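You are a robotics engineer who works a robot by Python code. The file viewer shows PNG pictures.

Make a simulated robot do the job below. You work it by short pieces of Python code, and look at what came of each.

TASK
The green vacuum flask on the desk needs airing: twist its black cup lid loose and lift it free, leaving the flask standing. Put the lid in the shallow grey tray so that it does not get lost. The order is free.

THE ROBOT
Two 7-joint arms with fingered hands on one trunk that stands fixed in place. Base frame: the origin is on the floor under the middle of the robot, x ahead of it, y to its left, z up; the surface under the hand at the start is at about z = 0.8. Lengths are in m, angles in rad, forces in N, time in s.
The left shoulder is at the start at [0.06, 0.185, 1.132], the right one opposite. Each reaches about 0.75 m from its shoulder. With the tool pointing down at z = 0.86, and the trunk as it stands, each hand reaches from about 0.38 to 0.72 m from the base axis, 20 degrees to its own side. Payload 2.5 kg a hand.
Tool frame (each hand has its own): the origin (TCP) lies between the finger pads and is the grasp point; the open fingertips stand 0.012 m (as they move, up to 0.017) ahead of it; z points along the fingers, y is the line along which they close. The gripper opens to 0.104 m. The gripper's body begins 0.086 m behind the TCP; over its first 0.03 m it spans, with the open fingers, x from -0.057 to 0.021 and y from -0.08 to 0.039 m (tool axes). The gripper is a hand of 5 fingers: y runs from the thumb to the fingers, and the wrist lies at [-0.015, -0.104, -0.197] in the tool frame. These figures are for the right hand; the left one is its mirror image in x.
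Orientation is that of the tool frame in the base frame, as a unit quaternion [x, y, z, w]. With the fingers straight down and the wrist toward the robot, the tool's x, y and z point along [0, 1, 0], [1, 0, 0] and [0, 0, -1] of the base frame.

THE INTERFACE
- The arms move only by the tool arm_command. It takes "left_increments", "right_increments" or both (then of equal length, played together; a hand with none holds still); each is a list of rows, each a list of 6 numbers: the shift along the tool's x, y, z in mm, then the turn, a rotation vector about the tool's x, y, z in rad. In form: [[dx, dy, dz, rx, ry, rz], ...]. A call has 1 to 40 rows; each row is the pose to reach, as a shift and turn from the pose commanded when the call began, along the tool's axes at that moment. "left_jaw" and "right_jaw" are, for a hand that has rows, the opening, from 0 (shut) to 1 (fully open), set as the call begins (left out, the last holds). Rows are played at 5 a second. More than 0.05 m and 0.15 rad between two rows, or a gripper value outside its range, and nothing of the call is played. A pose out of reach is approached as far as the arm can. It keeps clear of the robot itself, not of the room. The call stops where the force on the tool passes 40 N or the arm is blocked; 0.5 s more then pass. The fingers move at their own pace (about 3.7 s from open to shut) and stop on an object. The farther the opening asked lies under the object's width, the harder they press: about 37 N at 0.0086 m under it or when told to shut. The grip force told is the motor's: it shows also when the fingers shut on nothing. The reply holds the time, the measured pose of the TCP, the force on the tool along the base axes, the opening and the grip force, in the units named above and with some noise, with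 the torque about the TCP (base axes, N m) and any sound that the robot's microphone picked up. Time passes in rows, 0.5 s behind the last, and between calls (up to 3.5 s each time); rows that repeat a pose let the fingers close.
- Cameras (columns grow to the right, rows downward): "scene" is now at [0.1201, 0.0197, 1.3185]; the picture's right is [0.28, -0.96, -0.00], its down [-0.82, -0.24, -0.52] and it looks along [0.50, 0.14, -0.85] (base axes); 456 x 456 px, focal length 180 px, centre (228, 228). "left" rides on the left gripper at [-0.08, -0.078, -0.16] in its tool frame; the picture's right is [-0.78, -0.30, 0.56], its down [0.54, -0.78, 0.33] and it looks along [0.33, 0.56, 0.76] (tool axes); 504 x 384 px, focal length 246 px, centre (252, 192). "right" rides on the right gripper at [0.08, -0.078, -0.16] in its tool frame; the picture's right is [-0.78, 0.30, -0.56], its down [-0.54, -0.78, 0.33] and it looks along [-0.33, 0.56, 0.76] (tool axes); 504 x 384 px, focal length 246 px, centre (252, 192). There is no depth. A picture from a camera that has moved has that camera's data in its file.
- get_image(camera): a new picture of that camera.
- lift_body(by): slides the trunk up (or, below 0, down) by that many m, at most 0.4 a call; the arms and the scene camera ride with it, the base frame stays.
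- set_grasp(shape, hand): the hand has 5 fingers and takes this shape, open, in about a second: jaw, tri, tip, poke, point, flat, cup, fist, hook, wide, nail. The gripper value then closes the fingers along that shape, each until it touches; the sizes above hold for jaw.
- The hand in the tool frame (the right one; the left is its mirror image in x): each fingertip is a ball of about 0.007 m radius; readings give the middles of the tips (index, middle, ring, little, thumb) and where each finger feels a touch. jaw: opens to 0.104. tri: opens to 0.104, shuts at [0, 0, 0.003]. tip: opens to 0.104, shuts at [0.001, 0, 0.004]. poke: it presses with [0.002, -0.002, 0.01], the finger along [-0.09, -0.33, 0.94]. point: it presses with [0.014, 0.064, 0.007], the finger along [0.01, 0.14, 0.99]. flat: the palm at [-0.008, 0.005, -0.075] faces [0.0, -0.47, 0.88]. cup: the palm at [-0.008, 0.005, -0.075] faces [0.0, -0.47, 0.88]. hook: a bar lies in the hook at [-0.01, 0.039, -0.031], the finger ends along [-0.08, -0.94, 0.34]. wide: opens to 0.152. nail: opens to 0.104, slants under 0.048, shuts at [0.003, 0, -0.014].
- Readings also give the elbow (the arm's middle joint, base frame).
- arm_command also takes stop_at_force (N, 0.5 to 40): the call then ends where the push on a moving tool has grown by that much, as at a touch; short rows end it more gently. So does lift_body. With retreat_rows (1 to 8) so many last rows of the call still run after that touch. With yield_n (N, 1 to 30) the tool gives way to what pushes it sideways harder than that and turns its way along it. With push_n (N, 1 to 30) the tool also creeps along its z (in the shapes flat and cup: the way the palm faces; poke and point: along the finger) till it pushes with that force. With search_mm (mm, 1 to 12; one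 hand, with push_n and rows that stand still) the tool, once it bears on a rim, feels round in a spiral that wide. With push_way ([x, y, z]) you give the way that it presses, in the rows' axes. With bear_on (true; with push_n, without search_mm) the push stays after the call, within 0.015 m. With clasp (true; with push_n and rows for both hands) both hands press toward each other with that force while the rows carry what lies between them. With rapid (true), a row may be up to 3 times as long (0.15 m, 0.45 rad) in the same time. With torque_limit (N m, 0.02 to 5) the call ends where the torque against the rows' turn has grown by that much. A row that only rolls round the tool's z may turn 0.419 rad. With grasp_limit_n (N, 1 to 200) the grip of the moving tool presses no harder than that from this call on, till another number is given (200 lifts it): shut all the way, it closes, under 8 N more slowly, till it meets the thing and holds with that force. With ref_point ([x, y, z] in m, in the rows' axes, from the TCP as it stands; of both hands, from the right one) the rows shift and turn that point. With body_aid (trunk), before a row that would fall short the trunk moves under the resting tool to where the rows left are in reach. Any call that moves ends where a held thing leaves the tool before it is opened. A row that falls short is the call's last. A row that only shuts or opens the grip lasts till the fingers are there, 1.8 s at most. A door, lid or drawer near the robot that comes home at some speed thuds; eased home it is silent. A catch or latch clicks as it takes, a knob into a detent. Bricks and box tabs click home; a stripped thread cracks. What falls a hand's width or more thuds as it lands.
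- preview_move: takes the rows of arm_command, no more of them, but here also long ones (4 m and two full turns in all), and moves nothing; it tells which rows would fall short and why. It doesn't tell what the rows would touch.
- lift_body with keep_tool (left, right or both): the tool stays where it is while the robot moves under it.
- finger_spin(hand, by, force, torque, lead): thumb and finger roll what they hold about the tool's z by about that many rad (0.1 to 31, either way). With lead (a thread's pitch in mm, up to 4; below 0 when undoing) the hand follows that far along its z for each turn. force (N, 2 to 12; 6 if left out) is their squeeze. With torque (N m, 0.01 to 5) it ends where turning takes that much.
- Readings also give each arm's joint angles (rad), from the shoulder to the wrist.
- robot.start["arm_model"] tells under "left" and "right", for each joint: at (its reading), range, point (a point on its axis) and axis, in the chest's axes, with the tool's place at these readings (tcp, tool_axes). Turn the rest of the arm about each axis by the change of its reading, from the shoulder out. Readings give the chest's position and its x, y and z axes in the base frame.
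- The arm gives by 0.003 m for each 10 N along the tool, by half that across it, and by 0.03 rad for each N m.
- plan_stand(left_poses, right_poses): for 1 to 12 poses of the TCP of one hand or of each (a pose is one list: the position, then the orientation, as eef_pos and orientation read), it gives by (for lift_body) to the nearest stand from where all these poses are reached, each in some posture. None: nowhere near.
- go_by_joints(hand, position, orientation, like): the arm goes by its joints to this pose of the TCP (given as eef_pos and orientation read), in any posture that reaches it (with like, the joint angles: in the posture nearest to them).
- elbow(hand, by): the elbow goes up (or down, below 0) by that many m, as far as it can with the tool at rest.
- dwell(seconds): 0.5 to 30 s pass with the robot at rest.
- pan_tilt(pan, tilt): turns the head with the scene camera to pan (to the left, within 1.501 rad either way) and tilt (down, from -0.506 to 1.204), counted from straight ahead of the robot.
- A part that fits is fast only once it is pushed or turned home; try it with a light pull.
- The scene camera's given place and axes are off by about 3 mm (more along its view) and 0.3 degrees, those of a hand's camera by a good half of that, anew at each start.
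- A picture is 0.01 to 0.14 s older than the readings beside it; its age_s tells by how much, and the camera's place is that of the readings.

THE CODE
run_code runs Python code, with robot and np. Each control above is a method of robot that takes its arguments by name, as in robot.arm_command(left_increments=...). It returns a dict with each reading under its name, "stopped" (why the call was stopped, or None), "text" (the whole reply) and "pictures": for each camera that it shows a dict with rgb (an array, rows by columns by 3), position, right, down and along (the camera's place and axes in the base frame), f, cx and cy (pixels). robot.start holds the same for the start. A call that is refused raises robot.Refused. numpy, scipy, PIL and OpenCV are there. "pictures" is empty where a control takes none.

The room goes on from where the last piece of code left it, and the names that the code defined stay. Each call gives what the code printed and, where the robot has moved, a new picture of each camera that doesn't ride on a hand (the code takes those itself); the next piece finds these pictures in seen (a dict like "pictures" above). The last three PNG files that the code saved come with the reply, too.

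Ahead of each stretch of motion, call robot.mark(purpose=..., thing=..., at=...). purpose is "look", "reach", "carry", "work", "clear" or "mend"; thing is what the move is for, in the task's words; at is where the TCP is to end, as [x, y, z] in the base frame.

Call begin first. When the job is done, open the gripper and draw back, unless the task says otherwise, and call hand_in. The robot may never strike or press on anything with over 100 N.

Request:
begin()

```text
The code runs in /workdir/runs/start0.
time_s: 0.0
left_eef_pos: [0.4562, 0.2883, 1.2607]
left_orientation: [0.707, 0.708, -0.001, 0.001]
left_wrist_force: [0.3, 0.6, -1.0]
left_ft_torque: [-0.01, -0.02, 0.0]
left_width: 0.1036
left_grip_force: 0.1
left_shape: jaw
left_fingertips: [[-0.006, 0.058, 0.0029], [0.012, 0.0579, 0.0038], [0.0278, 0.0605, -0.0001], [0.043, 0.057, -0.018], [-0.0005, -0.0593, 0.0024]]
left_joint angles: [-0.297, 2.398, 0.792, 1.237, 2.1, -1.44, 0.281]
left_elbow: [0.1335, 0.3559, 1.3274]
right_eef_pos: [0.4108, -0.1312, 1.271]
right_orientation: [0.707, 0.707, -0.001, -0.001]
right_wrist_force: [-0.2, -0.2, 0.1]
right_ft_torque: [-0.01, -0.01, -0.04]
right_width: 0.1036
right_grip_force: 0.0
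right_shape: jaw
right_fingertips: [[0.0055, 0.0582, 0.004], [-0.0113, 0.0591, 0.0034], [-0.0278, 0.0587, 0.0008], [-0.043, 0.0566, -0.0196], [-0.0006, -0.0584, 0.0013]]
right_joint angles: [2.243, 0.565, -1.14, 1.468, -1.597, 2.014, -2.243]
right_elbow: [0.2412, -0.3107, 1.2854]
trunk travel left (down, up): [-0.687, 0.163]
chest position: [0.0024, 0.0001, 1.1318]
chest axes: [[1.0, 0.0, -0.0033], [0.0, 1.0, -0.0007], [0.0033, 0.0007, 1.0]]
head pan, tilt: [0.279, 1.019]
at 0 s; pictures: scene
```

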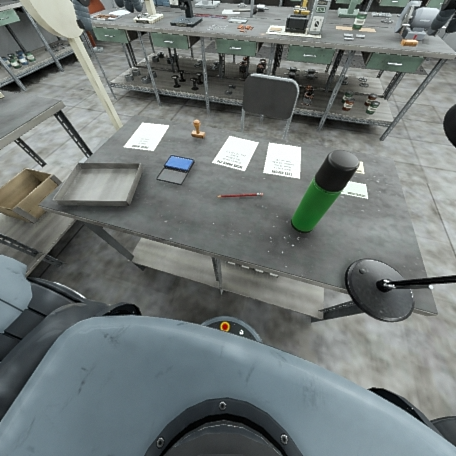

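```python
from PIL import Image
import json
print(robot.start.keys())
print(robot.start['arm_model'])
P={}
for c in ['scene','left','right']:
    r=robot.get_image(camera=c)
    p=r['pictures'][c]; P[c]=p
    print(c,{k:v for k,v in p.items() if k!='rgb'})
    im=Image.fromarray(p['rgb'])
    s=3 if c=='scene' else 2
    im.resize((im.width*s,im.height*s),Image.LANCZOS).save(f'{c}0.png')
```

```text
dict_keys(['stopped', 'text', 'time_s', 'left_eef_pos', 'left_orientation', 'left_wrist_force', 'left_ft_torque', 'left_width', 'left_grip_force', 'left_shape', 'left_fingertips', 'left_joint angles', 'left_elbow', 'right_eef_pos', 'right_orientation', 'right_wrist_force', 'right_ft_torque', 'right_width', 'right_grip_force', 'right_shape', 'right_fingertips', 'right_joint angles', 'right_elbow', 'trunk travel left (down, up)', 'chest position', 'chest axes', 'head pan, tilt', 'pictures', 'arm_model'])
{'left': {'at': [-0.29723, 2.39861, 0.79255, 1.23744, 2.1005, -1.44007, 0.28135], 'range': [[-1.15192, 2.96706], [-0.40143, 2.56563], [-2.56563, 2.56563], [0.03491, 2.51327], [-2.86234, 2.86234], [-2.00713, 2.00713], [-3.00197, 3.00197]], 'point': [[0.0563, 0.1241, 0.0002], [0.0563, 0.1843, 0.0003], [0.0736, 0.239, 0.0574], [0.1301, 0.3563, 0.1959], [0.1971, 0.3501, 0.2462], [0.3422, 0.3025, 0.3284], [0.3756, 0.3026, 0.2846]], 'axis': [[0.0, -1.0, -0.0007], [0.9571, 0.0002, -0.2897], [-0.2134, -0.676, -0.7053], [0.544, 0.5175, -0.6605], [-0.8367, 0.2745, -0.474], [-0.2197, -0.9609, -0.1688], [-0.6065, -0.001, 0.795]], 'slides': [False, False, False, False, False, False, False], 'tcp': [0.4478, 0.2877, 0.1317], 'tool_axes': [[-0.0011, 1.0, 0.0004], [1.0, 0.0011, 0.0059], [0.0059, 0.0004, -1.0]]}, 'right': {'at': [2.2424, 0.56584, -1.139, 1.4673, -1.59785, 2.01463, -2.24188], 'range':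 [[-1.15192, 2.96706], [-0.40143, 2.56563], [-2.56563, 2.56563], [0.03491, 2.51327], [-2.86234, 2.86234], [-2.00713, 2.00713], [-3.00197, 3.00197]], 'point': [[0.0563, -0.1255, 0.0001], [0.0563, -0.1857, 0.0], [0.1097, -0.2292, 0.0427], [0.2366, -0.3153, 0.155], [0.2647, -0.2698, 0.2198], [0.297, -0.1473, 0.3382], [0.3303, -0.1472, 0.2944]], 'axis': [[0.0, -1.0, -0.0007], [0.6248, 0.0005, -0.7808], [0.6591, -0.5365, 0.5271], [-0.7426, -0.3536, 0.5687], [0.1861, 0.7068, 0.6825], [-0.623, 0.622, -0.4743], [0.6062, 0.0008, -0.7953]], 'slides': [False, False, False, False, False, False, False], 'tcp': [0.4025, -0.1321, 0.1415], 'tool_axes': [[-0.0003, 1.0, 0.0007], [1.0, 0.0003, 0.0055], [0.0055, 0.0007, -1.0]]}}
scene {'position': array([0.1201, 0.0197, 1.3185]), 'right': array([ 2.758e-01, -9.612e-01, -3.000e-04]), 'down': array([-0.8204, -0.2353, -0.5212]), 'along': array([ 0.5009,  0.144 , -0.8534]), 'f': 180.4, 'cx': 228.0, 'cy': 228.0, 'age_s': 0.106}
left {'position': array([0.3774, 0.2089, 1.4201]), 'right': array([-0.2948, -0.7762, -0.5572]), 'down': array([-0.7788,  0.5331, -0.3306]), 'along': array([ 0.5537,  0.3365, -0.7618]), 'f': 245.7, 'cx': 252.0, 'cy': 192.0, 'age_s': 0.121}
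right {'position': array([ 0.3337, -0.0489,  1.4323]), 'right': array([ 0.2973, -0.7742,  0.5588]), 'down': array([-0.7773, -0.5361, -0.3291]), 'along': array([ 0.5544, -0.3365, -0.7612]), 'f': 245.7, 'cx': 252.0, 'cy': 192.0, 'age_s': 0.117}
at 0 s; pictures: scene0.png, left0.png, right0.png
```

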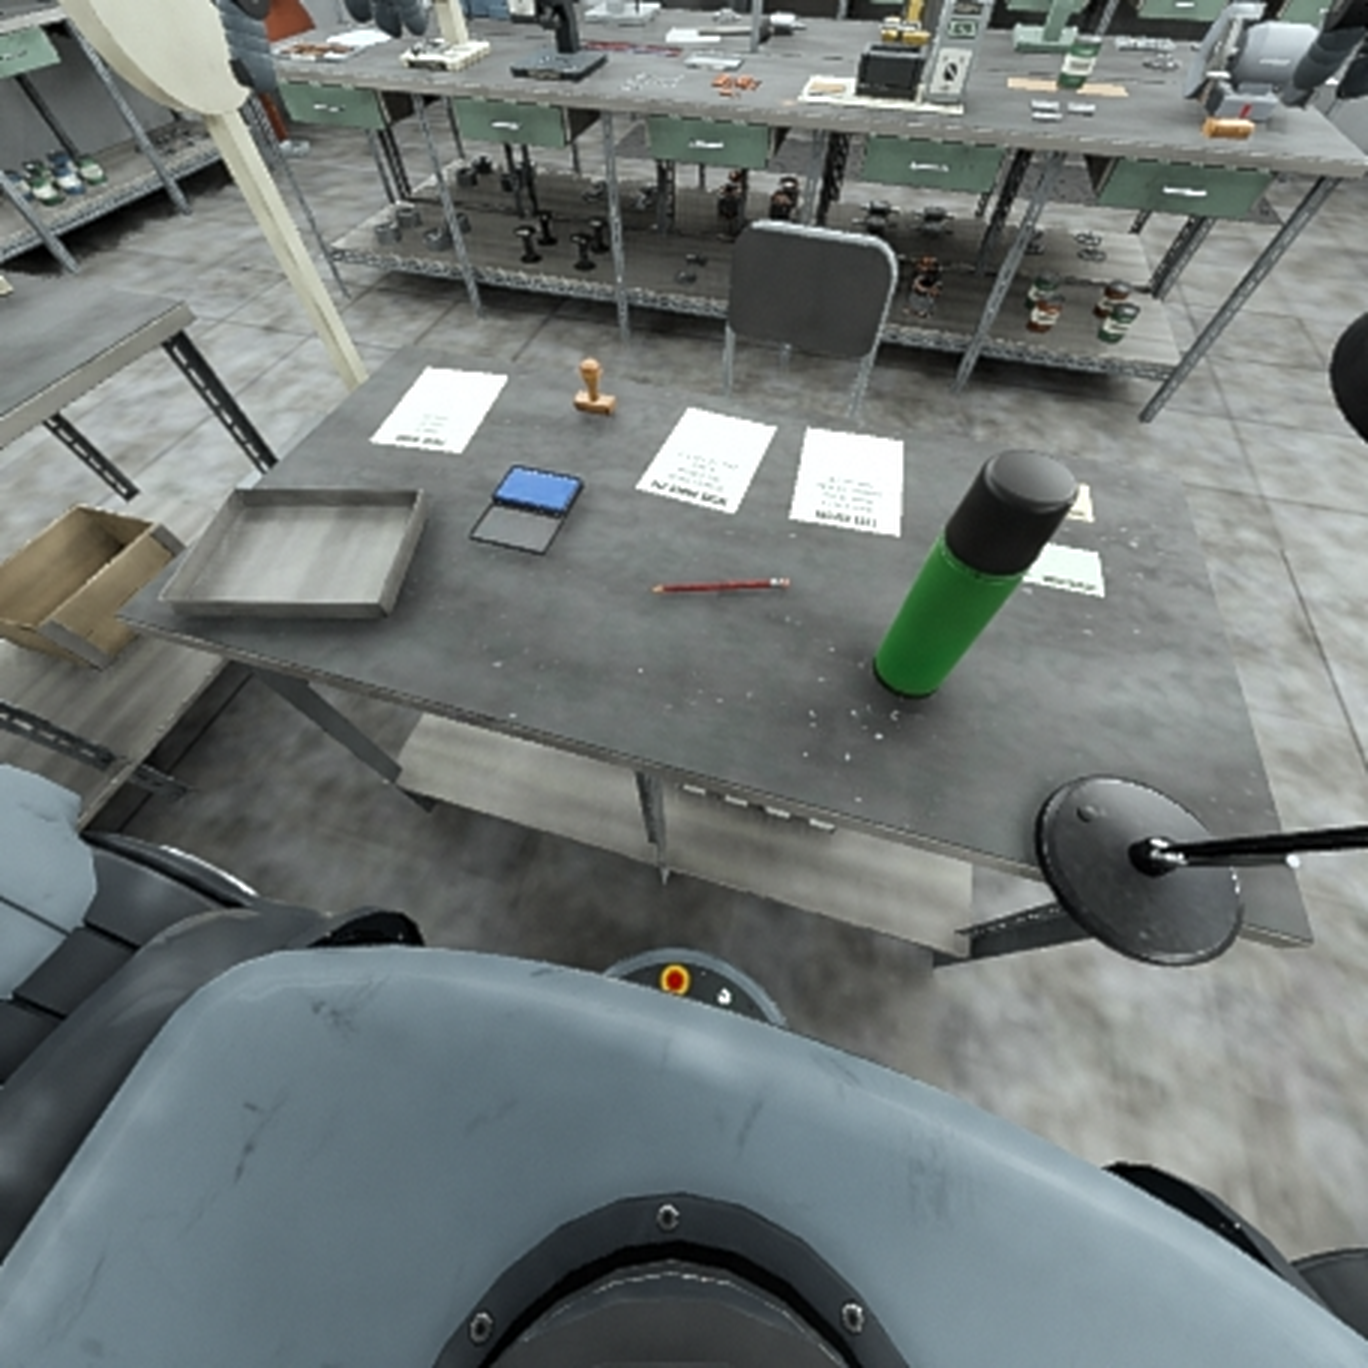

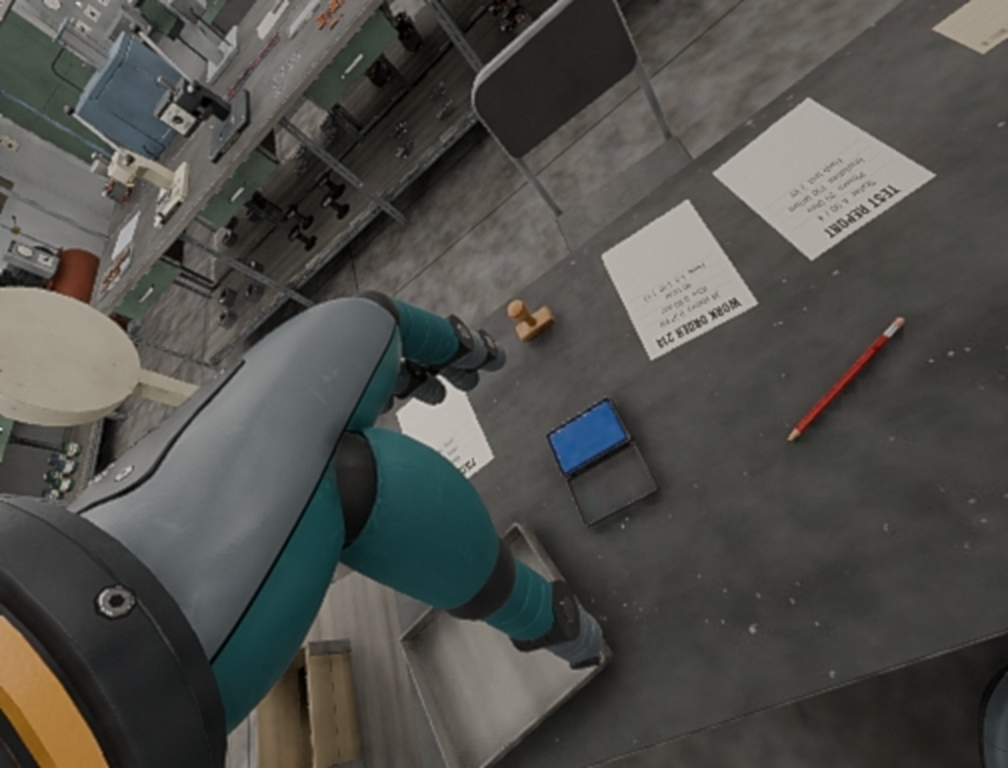

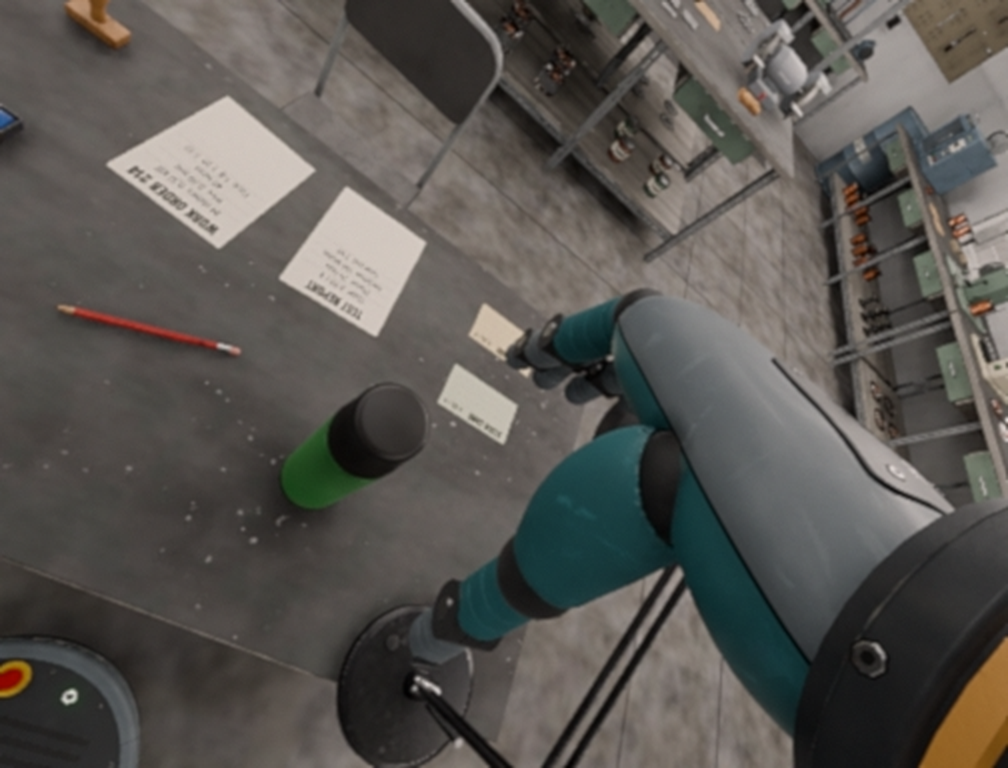

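```python
def ray(p,u,v):
    d=np.array(p['along'])+(u-p['cx'])/p['f']*np.array(p['right'])+(v-p['cy'])/p['f']*np.array(p['down'])
    return np.array(p['position']),d/np.linalg.norm(d)
def tri(rs):
    A=np.zeros((3,3));b=np.zeros(3)
    for o,d in rs:
        M=np.eye(3)-np.outer(d,d);A+=M;b+=M@o
    x=np.linalg.solve(A,b)
    return x,[np.linalg.norm(np.cross(x-o,d)) for o,d in rs]
def onz(p,u,v,z):
    o,d=ray(p,u,v);return o+d*(z-o[2])/d[2]
def proj(p,X):
    X=np.atleast_2d(X)-np.array(p['position'])
    z=X@np.array(p['along'])
    return np.stack([p['cx']+p['f']*(X@np.array(p['right']))/z,p['cy']+p['f']*(X@np.array(p['down']))/z],1)
np.set_printoptions(precision=4,suppress=True,linewidth=160)
S,L,Rr=P['scene'],P['left'],P['right']
pts={'WO bl':((637,487),(651,359),(107,164)),'WO br':((736,512),(758,303),(219,248)),'WO tl':((689,408),(601,256),(228,96)),'WO tr':((777,427),(688,200),(316,170)),
'TR bl':((790,517),(812,259),(279,277)),'TR br':((899,534),(936,175),(376,336)),'TR tl':((806,427),(713,173),(346,186)),'TR tr':((903,439),(808,98),(427,242)),'pencil tip':((653,590),(788,440),(57,308)),'pencil end':((789,582),(902,319),(240,352))}
for k,(a,b,c) in pts.items():
    print(k,tri([ray(S,a[0]/3,a[1]/3),ray(L,b[0]/2,b[1]/2),ray(Rr,c[0]/2,c[1]/2)]))
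print('lid top',tri([ray(S,1030/3,482/3),ray(Rr,391/2,421/2)]))
print('lamp base joint',tri([ray(S,1152/3,855/3),ray(Rr,420/2,686/2)]))
def crop(p,box,s,name):
    im=Image.fromarray(p['rgb']).crop(box);im=im.resize((im.width*s,im.height*s),Image.BICUBIC);im.save(name);return im
crop(S,(280,140,380,240),10,'a.png');crop(Rr,(130,175,230,275),10,'b.png');crop(S,(40,140,160,220),10,'c.png')
```

```text
WO bl (array([0.7199, 0.2613, 0.8061]), [np.float64(0.0007042284637237044), np.float64(0.00202832734230648), np.float64(0.002608442490335493)])
WO br (array([0.7061, 0.1144, 0.8073]), [np.float64(0.0007446659631867138), np.float64(0.002355706275734232), np.float64(0.0025097791980500865)])
WO tl (array([0.9301, 0.244 , 0.8029]), [np.float64(0.0006474323776928297), np.float64(0.0030510432190483145), np.float64(0.0036475604231371805)])
WO tr (array([0.9167, 0.0965, 0.8043]), [np.float64(0.00038818923235043305), np.float64(0.003567239563517055), np.float64(0.003939569309257791)])
TR bl (array([0.7176, 0.0396, 0.8082]), [np.float64(0.0017101680631680773), np.float64(0.002345822554185699), np.float64(0.0033649901238740378)])
TR br (array([ 0.7251, -0.1066,  0.8076]), [np.float64(0.00190494235956235), np.float64(0.0024431659214971396), np.float64(0.0031801424512797323)])
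TR tl (array([0.9256, 0.0507, 0.8076]), [np.float64(0.002331397487304533), np.float64(0.0025565823265930143), np.float64(0.0035241832660256253)])
TR tr (array([ 0.936 , -0.0969,  0.8067]), [np.float64(0.0018666688640984663), np.float64(0.003890283298288987), np.float64(0.004449416574478114)])
pencil tip (array([0.5389, 0.1806, 0.8097]), [np.float64(0.0008586193997593943), np.float64(0.0011883013201691045), np.float64(0.0013409172434574624)])
pencil end (array([0.5973, 0.02  , 0.8108]), [np.float64(0.0010189879606231985), np.float64(0.0019968450987075535), np.float64(0.002430502271677583)])
lid top (array([ 0.5083, -0.1307,  1.0585]), [np.float64(0.00057976179822305), np.float64(0.0005797617982230949)])
lamp base joint (array([ 0.3498, -0.3494,  0.8297]), [np.float64(0.003184426813491434), np.float64(0.003184426813491356)])
at 0 s; pictures: a.png, b.png, c.png
```

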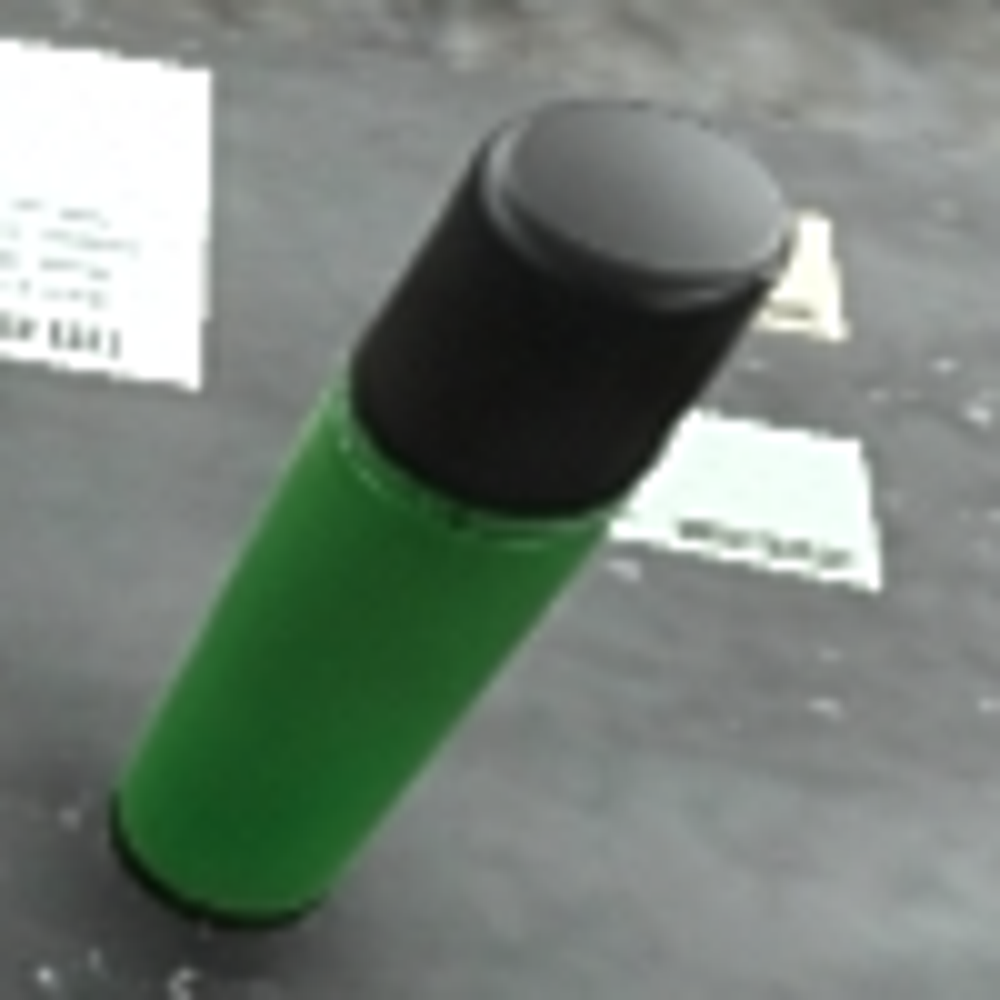

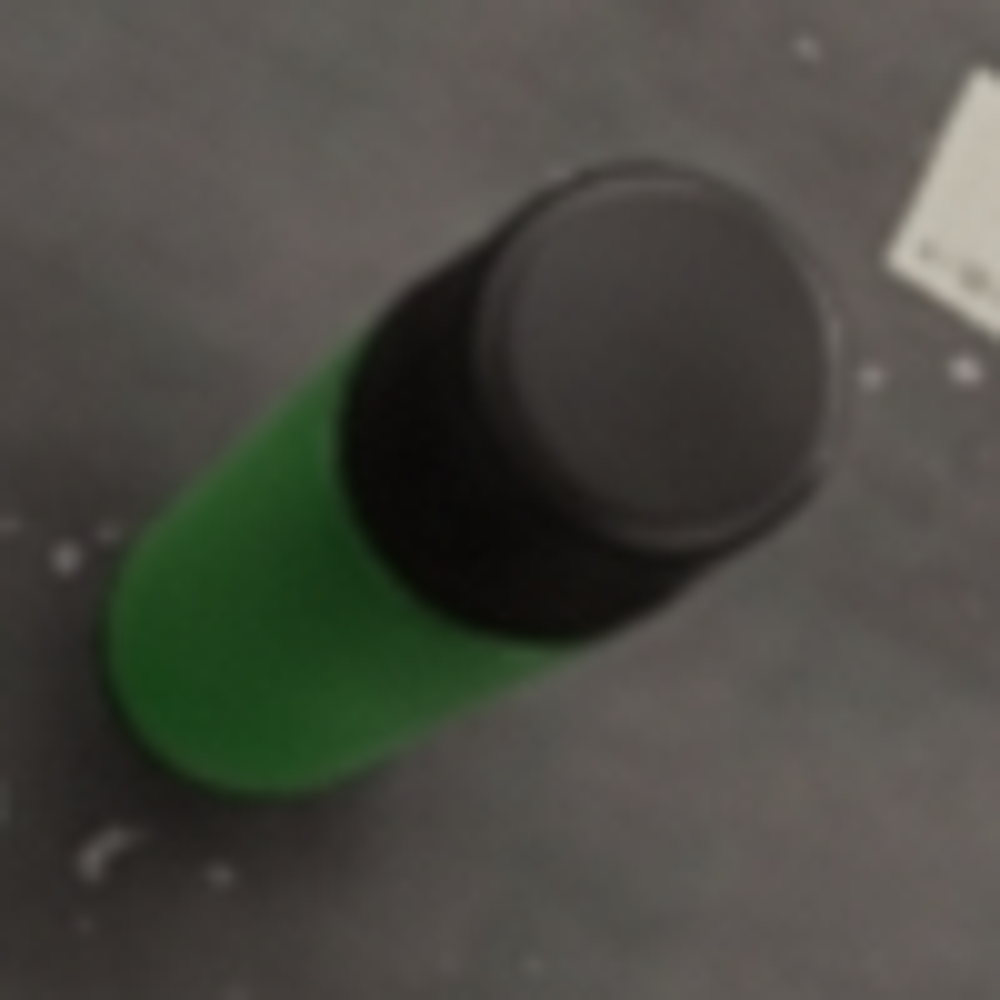

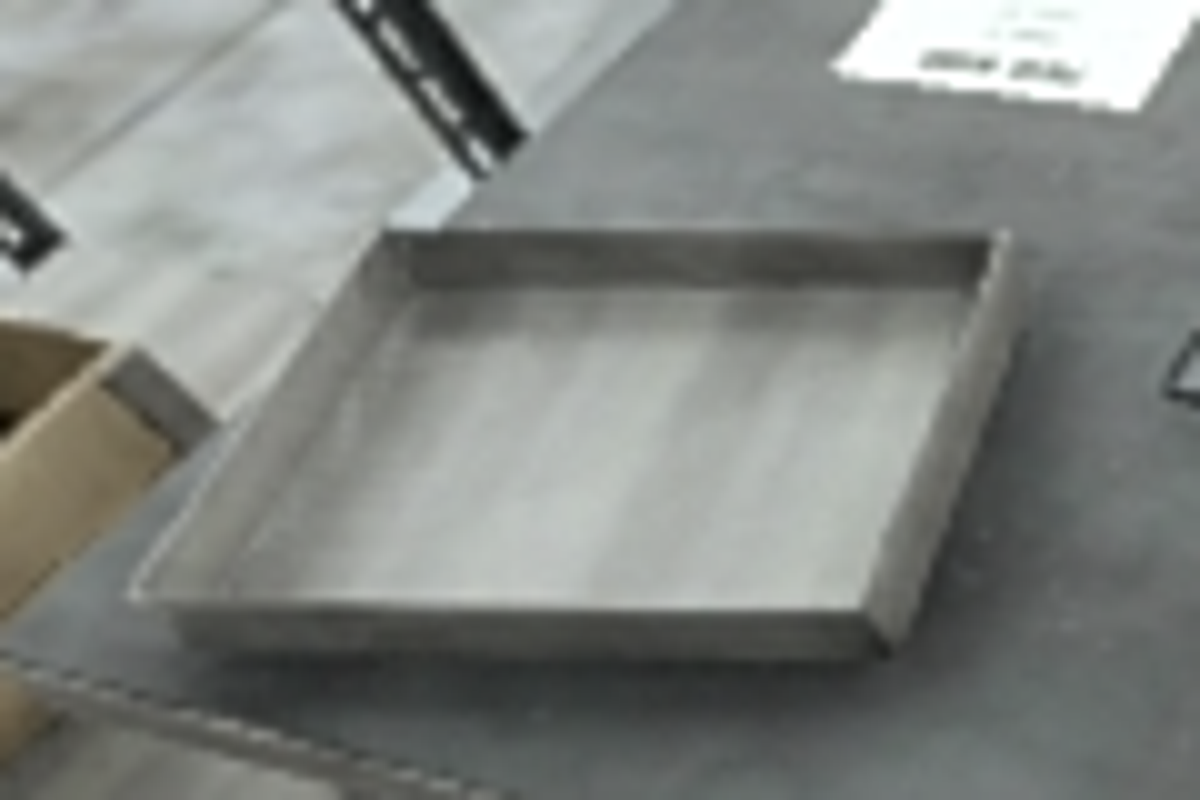

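```python
from scipy.optimize import least_squares
from PIL import ImageDraw
def circ(c,r,z,n=360):
    t=np.linspace(0,2*np.pi,n);return np.stack([c[0]+r*np.cos(t),c[1]+r*np.sin(t),np.full(n,z)],1)
sa=lambda l:np.array(l)/10+[280,140]
sb=lambda l:np.array(l)/10+[130,175]
obs={'top':[(S,sa([(505,170),(530,115),(600,98),(700,122),(770,185),(785,230),(750,272),(680,278),(600,260),(535,220)])),(Rr,sb([(510,340),(540,240),(620,190),(700,190),(780,240),(825,330),(820,430),(770,500),(690,525),(600,495),(535,425)]))],
'lidbot':[(S,sa([(350,385),(362,430),(400,470),(460,502),(530,517),(590,512),(630,492)])),(Rr,sb([(360,355),(338,430),(350,505),(390,570),(450,620),(520,643),(580,642)]))],
'base':[(S,sa([(108,830),(125,875),(170,912),(230,930),(290,927),(320,905)]))]}
def res(x):
    c=x[:2];out=[]
    for k,(r,z) in {'top':(x[2],x[3]),'lidbot':(x[4],x[5]),'base':(x[6],0.805)}.items():
        for p,uv in obs[k]:
            for u,v in uv:
                X=onz(p,u,v,z);out.append(np.linalg.norm(X[:2]-c)-r)
    return np.array(out)
s=least_squares(res,[0.508,-0.13,0.03,1.058,0.035,0.99,0.035]);print(s.x,np.abs(s.fun).max())
# body silhouettes
def sil(p,uv,c):
    o,d=ray(p,*uv);n=np.array([-d[1],d[0]]);n/=np.linalg.norm(n);t=((c-o[:2])@d[:2])/(d[:2]@d[:2]);return round((o[:2]-c)@n,4),round(o[2]+t*d[2],4)
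for uv in sa([(122,790),(230,580),(330,390),(350,365),(478,155),(335,890),(470,705),(610,525),(650,470),(770,285)]):print('S',sil(S,uv,s.x[:2]))
for uv in sb([(135,560),(250,445),(350,345),(400,292),(500,222),(360,775),(480,705),(570,655),(620,628),(780,518)]):print('R',sil(Rr,uv,s.x[:2]))
sc=lambda l:np.array(l)/10+[40,140]
print('tray corners')
print(tri([ray(S,*sc((1008,232))),ray(L,517/2,523/2)]))
print(tri([ray(S,*sc((385,230))),ray(L,401/2,638/2)]))
print(tri([ray(S,*sc((868,608))),ray(L,611/2,655/2)]))
for q in [(1008,232),(385,230),(132,600),(868,608)]:print(onz(S,*sc(q),0.84))
for q in [(890,660),(190,652)]:print(onz(S,*sc(q),0.805))
print('desk edge',[onz(S,u/3,v/3,0.805) for u,v in [(118,614),(650,762),(1310,940),(1185,480)]])
print('lamp base',[onz(S,u/3,v/3,0.82) for u,v in [(1040,830),(1100,777),(1242,900),(1175,963)]])
```

```text
[ 0.5091 -0.1313  0.0289  1.063   0.0363  0.9982  0.0393] 0.0016192828409322783
S (np.float64(0.0363), np.float64(0.8024))
S (np.float64(0.0375), np.float64(0.9112))
S (np.float64(0.0379), np.float64(0.9854))
S (np.float64(0.0364), np.float64(0.9945))
S (np.float64(0.0336), np.float64(1.0574))
S (np.float64(-0.0385), np.float64(0.8107))
S (np.float64(-0.0365), np.float64(0.9094))
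S (np.float64(-0.0366), np.float64(0.9832))
S (np.float64(-0.0361), np.float64(1.0019))
S (np.float64(-0.0324), np.float64(1.0546))
R (np.float64(0.0346), np.float64(0.7805))
R (np.float64(0.0357), np.float64(0.8958))
R (np.float64(0.0365), np.float64(0.9722))
R (np.float64(0.0372), np.float64(1.0055))
R (np.float64(0.0342), np.float64(1.0515))
R (np.float64(-0.0408), np.float64(0.8286))
R (np.float64(-0.0386), np.float64(0.9164))
R (np.float64(-0.0377), np.float64(0.9699))
R (np.float64(-0.0374), np.float64(0.996))
R (np.float64(-0.0331), np.float64(1.0692))
tray corners
(array([0.5952, 0.5189, 0.8401]), [np.float64(0.001367227047991017), np.float64(0.0013672270479908632)])
(array([0.5296, 0.7603, 0.8386]), [np.float64(0.0007646354529827461), np.float64(0.0007646354529826814)])
(array([0.4092, 0.4599, 0.8428]), [np.float64(0.001154794831074715), np.float64(0.0011547948310746824)])
[0.5959 0.5177 0.84  ]
[0.5285 0.7571 0.84  ]
[0.3438 0.7087 0.84  ]
[0.4103 0.4636 0.84  ]
[0.4125 0.475  0.805 ]
[0.3459 0.7204 0.805 ]
desk edge [array([0.3283, 0.7907, 0.805 ]), array([0.3221, 0.114 , 0.805 ]), array([ 0.3216, -0.4839,  0.805 ]), array([ 0.9526, -0.4937,  0.805 ])]
lamp base [array([ 0.3512, -0.257 ,  0.82  ]), array([ 0.4224, -0.3161,  0.82  ]), array([ 0.3351, -0.4221,  0.82  ]), array([ 0.2659, -0.3575,  0.82  ])]
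at 0 s; pictures: none, as the robot has not moved
```

```python
robot.mark(purpose="look",thing="desk lamp beside the green vacuum flask",at=[0.4108,-0.1312,1.271])
r=robot.pan_tilt(pan=-0.25,tilt=0.75)
print(r['text'])
S1=robot.get_image(camera='scene')['pictures']['scene']
print({k:v for k,v in S1.items() if k!='rgb'})
crop(S1,(0,0,456,456),3,'a.png')
```

```text
time_s: 1.4
left_eef_pos: [0.4566, 0.2882, 1.2607]
left_orientation: [0.707, 0.708, -0.001, 0.0]
left_wrist_force: [-0.3, 0.3, -0.7]
left_ft_torque: [-0.01, -0.02, -0.01]
left_width: 0.1036
left_grip_force: 0.2
left_shape: jaw
left_fingertips: [[-0.006, 0.058, 0.0029], [0.012, 0.0579, 0.0038], [0.0278, 0.0605, -0.0001], [0.043, 0.057, -0.018], [-0.0005, -0.0593, 0.0024]]
left_joint angles: [-0.3, 2.4, 0.792, 1.234, 2.101, -1.44, 0.279]
left_elbow: [0.1344, 0.3541, 1.3255]
right_eef_pos: [0.4108, -0.1312, 1.2706]
right_orientation: [0.707, 0.707, -0.002, 0.0]
right_wrist_force: [0.7, -0.4, -0.3]
right_ft_torque: [-0.01, 0.04, 0.0]
right_width: 0.1036
right_grip_force: 0.0
right_shape: jaw
right_fingertips: [[0.0055, 0.0582, 0.004], [-0.0113, 0.0591, 0.0034], [-0.0278, 0.0587, 0.0008], [-0.043, 0.0566, -0.0196], [-0.0006, -0.0584, 0.0013]]
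right_joint angles: [2.241, 0.565, -1.14, 1.468, -1.597, 2.016, -2.241]
right_elbow: [0.2412, -0.3107, 1.2854]
trunk travel left (down, up): [-0.687, 0.163]
chest position: [0.0024, 0.0001, 1.1318]
chest axes: [[1.0, 0.0, -0.0033], [0.0, 1.0, -0.0006], [0.0033, 0.0006, 1.0]]
head pan, tilt: [-0.25, 0.752]
{'position': array([ 0.1346, -0.0196,  1.3388]), 'right': array([-0.2466, -0.9691,  0.0014]), 'down': array([-0.6646,  0.1681, -0.7281]), 'along': array([ 0.7053, -0.1805, -0.6855]), 'f': 180.4, 'cx': 228.0, 'cy': 228.0, 'age_s': 0.118}
at 1 s; pictures: scene, a.png
```

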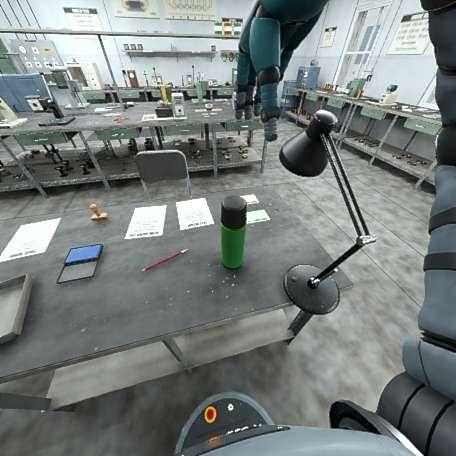

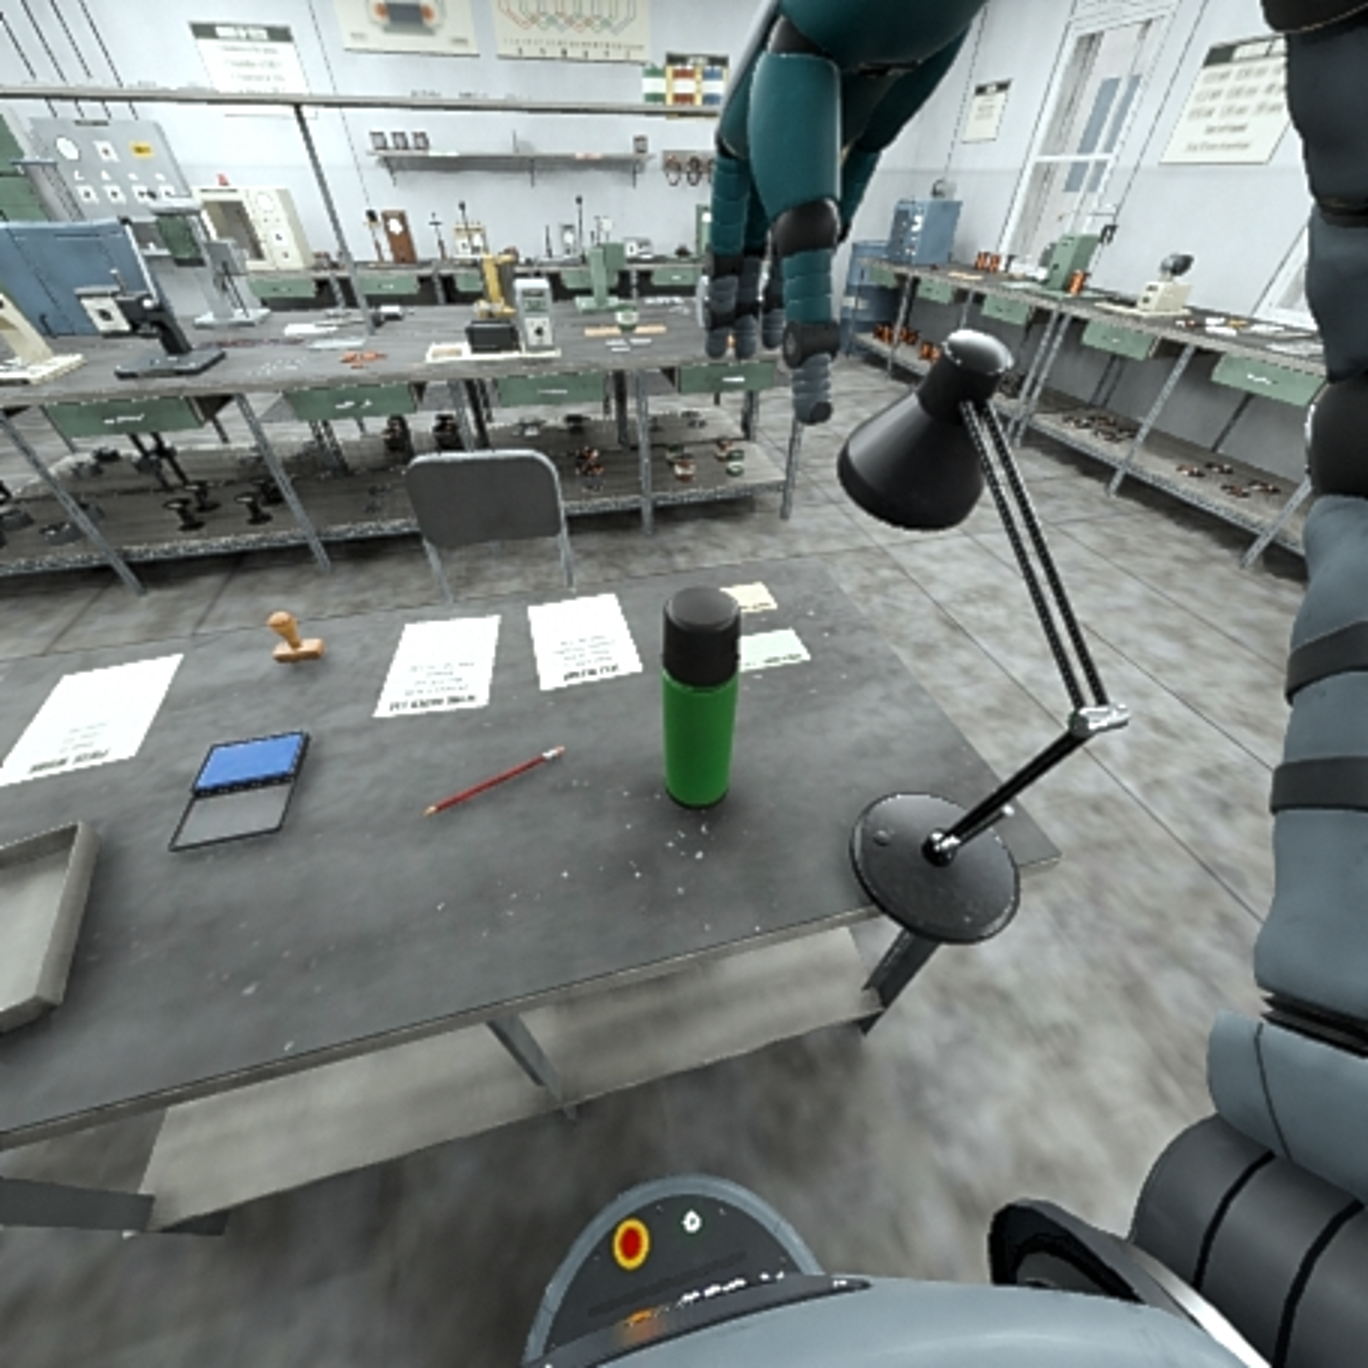

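```python
def plane(p,a,b):
    o,d1=ray(p,*a);_,d2=ray(p,*b);n=np.cross(d1,d2);return o,n/np.linalg.norm(n)
def hit(p,uv,pl):
    o,d=ray(p,*uv);return o+d*((pl[0]-o)@pl[1])/(d@pl[1])
low=plane(Rr,(428/2,700/2),(497/2,766/2))
up=plane(Rr,(560/2,766/2),(678/2,574/2))
for uv in [(945,845),(1010,790),(1085,728)]:print('low',hit(S1,np.array(uv)/3,low))
for uv in [(1095,718),(1035,560),(975,405)]:print('up',hit(S1,np.array(uv)/3,up))
print(tri([ray(S1,940/3,848/3),ray(Rr,420/2,686/2)]))
print('lid top',tri([ray(S1,702/3,606/3),ray(Rr,(130+66.8),(175+35.7))]))
for uv in [(664,690),(739,690),(666,780),(730,780)]: print(sil(S1,np.array(uv)/3,s.x[:2]))
```

```text
low [ 0.3429 -0.34    0.8556]
low [ 0.3218 -0.3406  0.9757]
low [ 0.3053 -0.342   1.0679]
up [0.1061 0.0345 1.3824]
up [0.0501 0.083  1.4015]
up [-0.1805  0.2518  1.4453]
(array([ 0.3487, -0.3468,  0.8377]), [np.float64(0.001613648833623246), np.float64(0.0016136488336234084)])
lid top (array([ 0.5051, -0.1303,  1.0675]), [np.float64(3.3704217167303266e-05), np.float64(3.370421716728688e-05)])
(np.float64(0.0354), np.float64(0.9646))
(np.float64(-0.0393), np.float64(0.9683))
(np.float64(0.0365), np.float64(0.8168))
(np.float64(-0.0392), np.float64(0.8217))
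at 1 s; pictures: none, as the robot has not moved
```

```python
pl=(np.array([0,-0.342,0]),np.array([0,1,0.]))
for uv in [(1095,718),(1035,560),(975,405),(978,345),(905,480),(840,465),(980,490)]:print('up S1',hit(S1,np.array(uv)/3,pl))
for uv in [(560,766),(620,668),(678,574)]:print('up R',hit(Rr,np.array(uv)/2,pl))
print('shade left edge',tri([ray(S1,838/3,462/3),ray(S,1330/3,370/3)]))
from scipy.spatial.transform import Rotation as Rot, Slerp
AM=robot.start['arm_model']
def fk(hand,q,chest=np.array([0.0024,0.0001,1.1318]),cax=np.array(robot.start['chest axes'])):
    m=AM[hand];R=np.eye(3);t=np.zeros(3);pts=[]
    for i in range(7):
        p=np.array(m['point'][i]);a=np.array(m['axis'][i]);a=a/np.linalg.norm(a)
        pts.append(R@p+t)
        Ri=Rot.from_rotvec(a*(q[i]-m['at'][i])).as_matrix()
        t=t+R@(p-Ri@p);R=R@Ri
    tcp=R@np.array(m['tcp'])+t;Rt=R@np.array(m['tool_axes']).T
    C=cax.T
    return C@tcp+chest,C@Rt,(C@np.array(pts).T).T+chest
for h in ['left','right']:
    p,R,pts=fk(h,r[h+'_joint angles']);print(p,R,pts,sep='\n');print('in tool',(pts-p)@R)
print(fk('right',np.zeros(7)))
```

```text
up S1 [ 0.3041 -0.342   1.0789]
up S1 [ 0.4    -0.342   1.1418]
up S1 [ 0.509  -0.342   1.2123]
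up S1 [ 0.5266 -0.342   1.248 ]
up S1 [ 0.5656 -0.342   1.1319]
up S1 [ 0.6862 -0.342   1.1003]
up S1 [ 0.4728 -0.342   1.1616]
up R [ 0.3281 -0.342   1.1002]
up R [ 0.3957 -0.342   1.1426]
up R [ 0.4624 -0.342   1.1848]
shade left edge (array([ 0.5624, -0.2703,  1.1442]), [np.float64(0.011472181855793868), np.float64(0.011472181855793807)])
[0.4513 0.2883 1.2614]
[[-0.0012  1.      0.0012]
 [ 1.      0.0012  0.0003]
 [ 0.0003  0.0012 -1.    ]]
[[0.0587 0.1242 1.1317]
 [0.0587 0.1844 1.1318]
 [0.0764 0.2391 1.1888]
 [0.1338 0.3563 1.327 ]
 [0.201  0.3503 1.377 ]
 [0.3466 0.3031 1.4586]
 [0.3798 0.3032 1.4146]]
in tool [[-0.1636 -0.3929  0.1292]
 [-0.1034 -0.3929  0.1291]
 [-0.0488 -0.3751  0.0721]
 [ 0.0684 -0.3174 -0.066 ]
 [ 0.0623 -0.2501 -0.1159]
 [ 0.015  -0.1044 -0.1973]
 [ 0.015  -0.0713 -0.1533]]
[ 0.4053 -0.1317  1.2711]
[[-0.0001  1.     -0.0009]
 [ 1.      0.0001 -0.0019]
 [-0.0019 -0.0009 -1.    ]]
[[ 0.0587 -0.1254  1.1318]
 [ 0.0587 -0.1856  1.1317]
 [ 0.1123 -0.229   1.1742]
 [ 0.2398 -0.3149  1.286 ]
 [ 0.2682 -0.2692  1.3506]
 [ 0.3011 -0.1464  1.4685]
 [ 0.3341 -0.1464  1.4245]]
in tool [[ 0.0066 -0.3465  0.1396]
 [-0.0536 -0.3465  0.1398]
 [-0.0971 -0.2929  0.0973]
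 [-0.1832 -0.1655 -0.0144]
 [-0.1376 -0.1371 -0.0791]
 [-0.015  -0.1044 -0.1973]
 [-0.015  -0.0714 -0.1533]]
(array([ 0.0235, -0.1706,  0.3864]), array([[-0.0001,  0.7987, -0.6017],
       [ 1.    ,  0.    , -0.0001],
       [-0.0001, -0.6017, -0.7987]]), array([[ 0.0587, -0.1254,  1.1318],
       [ 0.0587, -0.1856,  1.1318],
       [ 0.0586, -0.1856,  1.0508],
       [ 0.0787, -0.1857,  0.8618],
       [ 0.0587, -0.1856,  0.7802],
       [ 0.0587, -0.1855,  0.6068],
       [ 0.0587, -0.1856,  0.5517]]))
at 1 s; pictures: none, as the robot has not moved
```

```python
C=np.array([0.508,-0.131]);ZT=0.805
st=r
def pose(h,st):return np.array(st[h+'_eef_pos']),Rot.from_quat(st[h+'_orientation'])
def Rside(yaw,pitch=0):
    z=np.array([np.cos(yaw)*np.cos(pitch),np.sin(yaw)*np.cos(pitch),-np.sin(pitch)]);y=np.array([np.sin(yaw),-np.cos(yaw),0]);x=np.cross(y,z)
    return Rot.from_matrix(np.stack([x,y,z],1))
def Rdown(yaw):
    y=np.array([np.cos(yaw),np.sin(yaw),0]);z=np.array([0,0,-1.]);return Rot.from_matrix(np.stack([np.cross(y,z),y,z],1))
def rows(p0,R0,path):
    return [list(map(float,np.r_[R0.inv().apply(np.array(p)-p0)*1000,(R0.inv()*R).as_rotvec()])) for p,R in path]
d=np.radians
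Rg=Rside(d(25));pg=np.r_[C,0.93];pp=pg-0.08*Rg.apply([0,0,1])
p0,R0=pose('right',st)
pv=robot.preview_move(right_increments=rows(p0,R0,[(pp,Rg),(pg,Rg)]));print(pv)
p0,R0=pose('left',st)
pl_=np.r_[C,1.035]
path=[(pl_+[0,0,0.08],Rdown(d(-85))),(pl_,Rdown(d(-85)))]+[(pl_,Rdown(d(a))) for a in range(-75,50,10)]
pv=robot.preview_move(left_increments=rows(p0,R0,path));print(pv)
```

```text
{'stopped': None, 'text': 'right hand would fall short: row 1, 2 (row 1: joint 4 at its end (1 is at the shoulder); short by 0.185 m and 0.995 rad; another posture of the arm reaches the last pose; with body_aid the robot looks for a place from which the rows are in reach)\nright fingertips at the last pose, as now bent (base frame): [[0.535, -0.181, 0.937], [0.536, -0.182, 0.92], [0.533, -0.183, 0.903], [0.515, -0.19, 0.888], [0.484, -0.076, 0.932]]', 'right hand would fall short': 'row 1, 2 (row 1: joint 4 at its end (1 is at the shoulder); short by 0.185 m and 0.995 rad; another posture of the arm reaches the last pose; with body_aid the robot looks for a place from which the rows are in reach)', 'right fingertips at the last pose, as now bent (base frame)': [[0.535, -0.181, 0.937], [0.536, -0.182, 0.92], [0.533, -0.183, 0.903], [0.515, -0.19, 0.888], [0.484, -0.076, 0.932]], 'pictures': {}}
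{'stopped': None, 'text': 'left hand would fall short: row 1, 2, 3, 4, 5, 6, 7, 8, 9, 10, 11, 12, 13, 14, 15 (row 1: joint 2 at its end (1 is at the shoulder); short by 0.218 m and 0.716 rad; no clear posture reaches the last pose from here; it does with the tool turned by [-0.192, -0.192, 0.0] rad about the base axes; with body_aid the robot looks for a place from which the rows are in reach)\nleft fingertips at the last pose, as now bent (base frame): [[0.552, -0.094, 1.032], [0.54, -0.081, 1.031], [0.529, -0.068, 1.035], [0.516, -0.06, 1.054], [0.465, -0.172, 1.033]]', 'left hand would fall short': 'row 1, 2, 3, 4, 5, 6, 7, 8, 9, 10, 11, 12, 13, 14, 15 (row 1: joint 2 at its end (1 is at the shoulder); short by 0.218 m and 0.716 rad; no clear posture reaches the last pose from here; it does with the tool turned by [-0.192, -0.192, 0.0] rad about the base axes; with body_aid the robot looks for a place from which the rows are in reach)', 'left fingertips at the last pose, as now bent (base frame)': [[0.552, -0.094, 1.032], [0.54, -0.081, 1.031], [0.529, -0.068, 1.035], [0.516, -0.06, 1.054], [0.465, -0.172, 1.033]], 'pictures': {}}
at 1 s; pictures: scene
```

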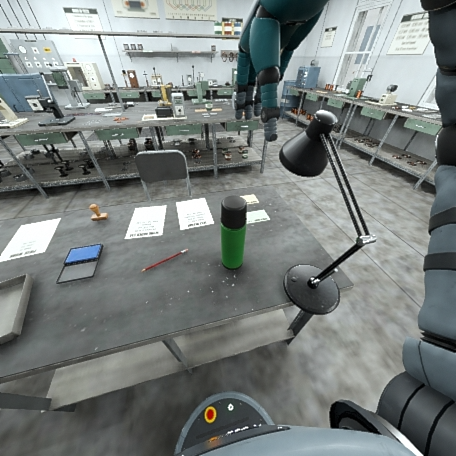

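```python
def ik(h,p,R,q0,w=1e-3,qref=None,dz=0,fix=None):
    rg=np.array(AM[h]['range']);qref=q0 if qref is None else qref
    ch=np.array([0.0024+0.005,0.0001,1.1318+dz])
    def f(q):
        pp_,RR,_=fk(h,q,ch)
        e=np.r_[pp_-p,0.3*Rot.from_matrix(RR@R.as_matrix().T).as_rotvec(),w*(q-qref)]
        if fix is not None:e=np.r_[e,0.1*(q[fix[0]]-fix[1])]
        return e
    s=least_squares(f,np.clip(q0,rg[:,0]+1e-3,rg[:,1]-1e-3),bounds=(rg[:,0],rg[:,1]))
    return s.x,np.linalg.norm(s.fun[:6])
rng=np.random.default_rng(0)
def fam(h,p,R,n=40,dz=0):
    rg=np.array(AM[h]['range']);out=[]
    for i in range(n):
        q,e=ik(h,p,R,rng.uniform(rg[:,0],rg[:,1]),dz=dz)
        if e<1e-3:out.append(q)
    return sorted(out,key=lambda q:(np.sign(q[5]),q[2]))
qR0=np.array(st['right_joint angles']);qL0=np.array(st['left_joint angles'])
def jpath(h,qa,qb,n=21):
    return [fk(h,qa+(qb-qa)*t) for t in np.linspace(0,1,n)]
def dev(path):
    ps=np.array([x[0] for x in path]);a,b=ps[0],ps[-1];t=np.clip((ps-a)@(b-a)/((b-a)@(b-a)),0,1);return np.linalg.norm(ps-a-np.outer(t,b-a),axis=1).max()
print('right pre')
for q in fam('right',pp,Rg):print(q,fk('right',q)[2][3],round(dev(jpath('right',qR0,q)),3))
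print('left pre')
for q in fam('left',pl_+[0,0,0.08],Rdown(d(-80))):print(q,fk('left',q)[2][3],round(dev(jpath('left',qL0,q)),3))
```

```text
right pre
[ 0.8144  0.9325 -1.8117  2.2403 -0.8751 -1.7231 -2.8312] [ 0.1838 -0.3909  1.0072] 0.228
[ 0.5892  0.9476 -1.5563  2.2402 -0.9428 -1.6124 -2.9177] [ 0.1555 -0.3932  0.9875] 0.222
[ 0.3499  0.9261 -1.2846  2.2402 -1.0048 -1.4879 -3.002 ] [ 0.1249 -0.3899  0.9669] 0.219
[-0.2414  0.5903 -0.5633  2.2404 -1.1555 -0.9867  3.002 ] [ 0.0201 -0.3271  0.9042] 0.23
[-0.242   0.5897 -0.5626  2.2402 -1.156  -0.9858  3.002 ] [ 0.0199 -0.327   0.9042] 0.23
[-0.4753 -0.1099 -0.0786  2.2402 -0.9429 -0.2822  2.3572] [-0.0464 -0.1545  0.8842] 0.279
[-0.481  -0.266   0.0062  2.2404 -0.4609 -0.172   1.7928] [-0.0442 -0.1148  0.8916] 0.288
[ 2.91    2.5416  2.5656  2.243  -1.1496 -1.0015  3.002 ] [ 0.0225 -0.3291  0.905 ] 0.859
[ 1.2225  0.7922 -2.2889  2.2403  2.4607  1.9441  0.5411] [ 0.2425 -0.3673  1.0511] 0.234
[ 0.5879  0.9476 -1.5546  2.2402  2.1984  1.6115  0.2235] [ 0.1554 -0.3932  0.9874] 0.221
[ 0.0747  0.8419 -0.9645  2.2401  2.0685  1.3127  0.0351] [ 0.0844 -0.3761  0.9411] 0.215
[-0.2763  0.5413 -0.513   2.2401  1.977   0.9312 -0.1682] [ 0.011  -0.3164  0.8996] 0.224
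[-0.4096  0.2483 -0.2853  2.24    1.9684  0.6229 -0.3534] [-0.0285 -0.2466  0.8828] 0.236
[-0.4784 -0.1555 -0.0537  2.2401  2.2891  0.2443 -0.8989] [-0.0463 -0.1428  0.8859] 0.259
[-0.4795 -0.1798 -0.0407  2.2402  2.3514  0.2259 -0.9741] [-0.0461 -0.1366  0.887 ] 0.26
[-0.4805 -0.2997  0.0249  2.2401  2.8623  0.1588 -1.5481] [-0.0429 -0.1064  0.8937] 0.264
[-0.4757 -0.3892  0.0759  2.2401 -2.8623  0.1589 -2.1534] [-0.0383 -0.0846  0.9001] 0.288
[-0.4756 -0.3893  0.0759  2.2401 -2.8623  0.1589 -2.1535] [-0.0383 -0.0846  0.9001] 0.288
[-0.4757 -0.3891  0.0759  2.2401 -2.8623  0.1589 -2.1533] [-0.0383 -0.0846  0.9001] 0.288
[-0.4746 -0.4014  0.083   2.2401 -2.7926  0.163  -2.2297] [-0.0375 -0.0817  0.901 ] 0.29
[-0.4746 -0.4014  0.083   2.2401 -2.792   0.1629 -2.2302] [-0.0375 -0.0817  0.901 ] 0.29
[-0.4746 -0.4014  0.0831  2.24   -2.7912  0.1629 -2.2309] [-0.0375 -0.0817  0.901 ] 0.29
[-0.4746 -0.4014  0.0833  2.2399 -2.7892  0.1628 -2.2328] [-0.0375 -0.0817  0.901 ] 0.29
[-0.4746 -0.4014  0.0835  2.2399 -2.7882  0.1629 -2.2338] [-0.0375 -0.0817  0.901 ] 0.29
[ 2.9663  2.4737  2.4879  2.2407  2.0033  1.0765 -0.0918] [ 0.0361 -0.3433  0.9128] 0.599
[ 2.9327  2.5105  2.5332  2.2409  1.9947  1.0331 -0.115 ] [ 0.0282 -0.3357  0.9085] 0.603
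left pre
[ 1.9234 -0.1995 -1.4183  0.4496  2.0623 -1.4083 -0.6671] [0.3023 0.1116 1.2247] 0.287
[ 1.7238 -0.3885 -0.168   0.4497  0.7576 -1.6889 -0.7124] [0.3014 0.0791 1.1891] 0.338
[ 1.7215 -0.4014 -0.1097  0.4504  0.6974 -1.6983 -0.7227] [0.3006 0.077  1.1885] 0.34
[ 1.7219 -0.4014 -0.1097  0.4496  0.6975 -1.6981 -0.7229] [0.3005 0.077  1.1886] 0.34
[ 1.7217 -0.4014 -0.1097  0.4501  0.6974 -1.6982 -0.7228] [0.3005 0.077  1.1886] 0.34
[ 2.0521 -0.2147 -1.9726  0.4505 -0.4798  1.3135  2.3767] [0.2926 0.1089 1.2452] 0.452
[ 2.     -0.1994 -1.7434  0.4509 -0.7305  1.3453  2.4245] [0.2971 0.1117 1.2372] 0.454
[ 1.9844 -0.1983 -1.6774  0.4489 -0.8017  1.3574  2.4357] [0.2983 0.1118 1.2346] 0.455
[ 1.9823 -0.1975 -1.6681  0.4501 -0.8118  1.3586  2.4378] [0.2985 0.112  1.2343] 0.455
[ 1.8738 -0.2118 -1.2027  0.4505 -1.3071  1.4573  2.4942] [0.3047 0.1095 1.2162] 0.463
[ 1.7898 -0.2666 -0.7753  0.4485 -1.7533  1.5614  2.4975] [0.3062 0.0998 1.2015] 0.475
[ 1.7884 -0.2674 -0.769   0.4494 -1.7601  1.563   2.4976] [0.3062 0.0997 1.2012] 0.475
at 1 s; pictures: none, as the robot has not moved
```

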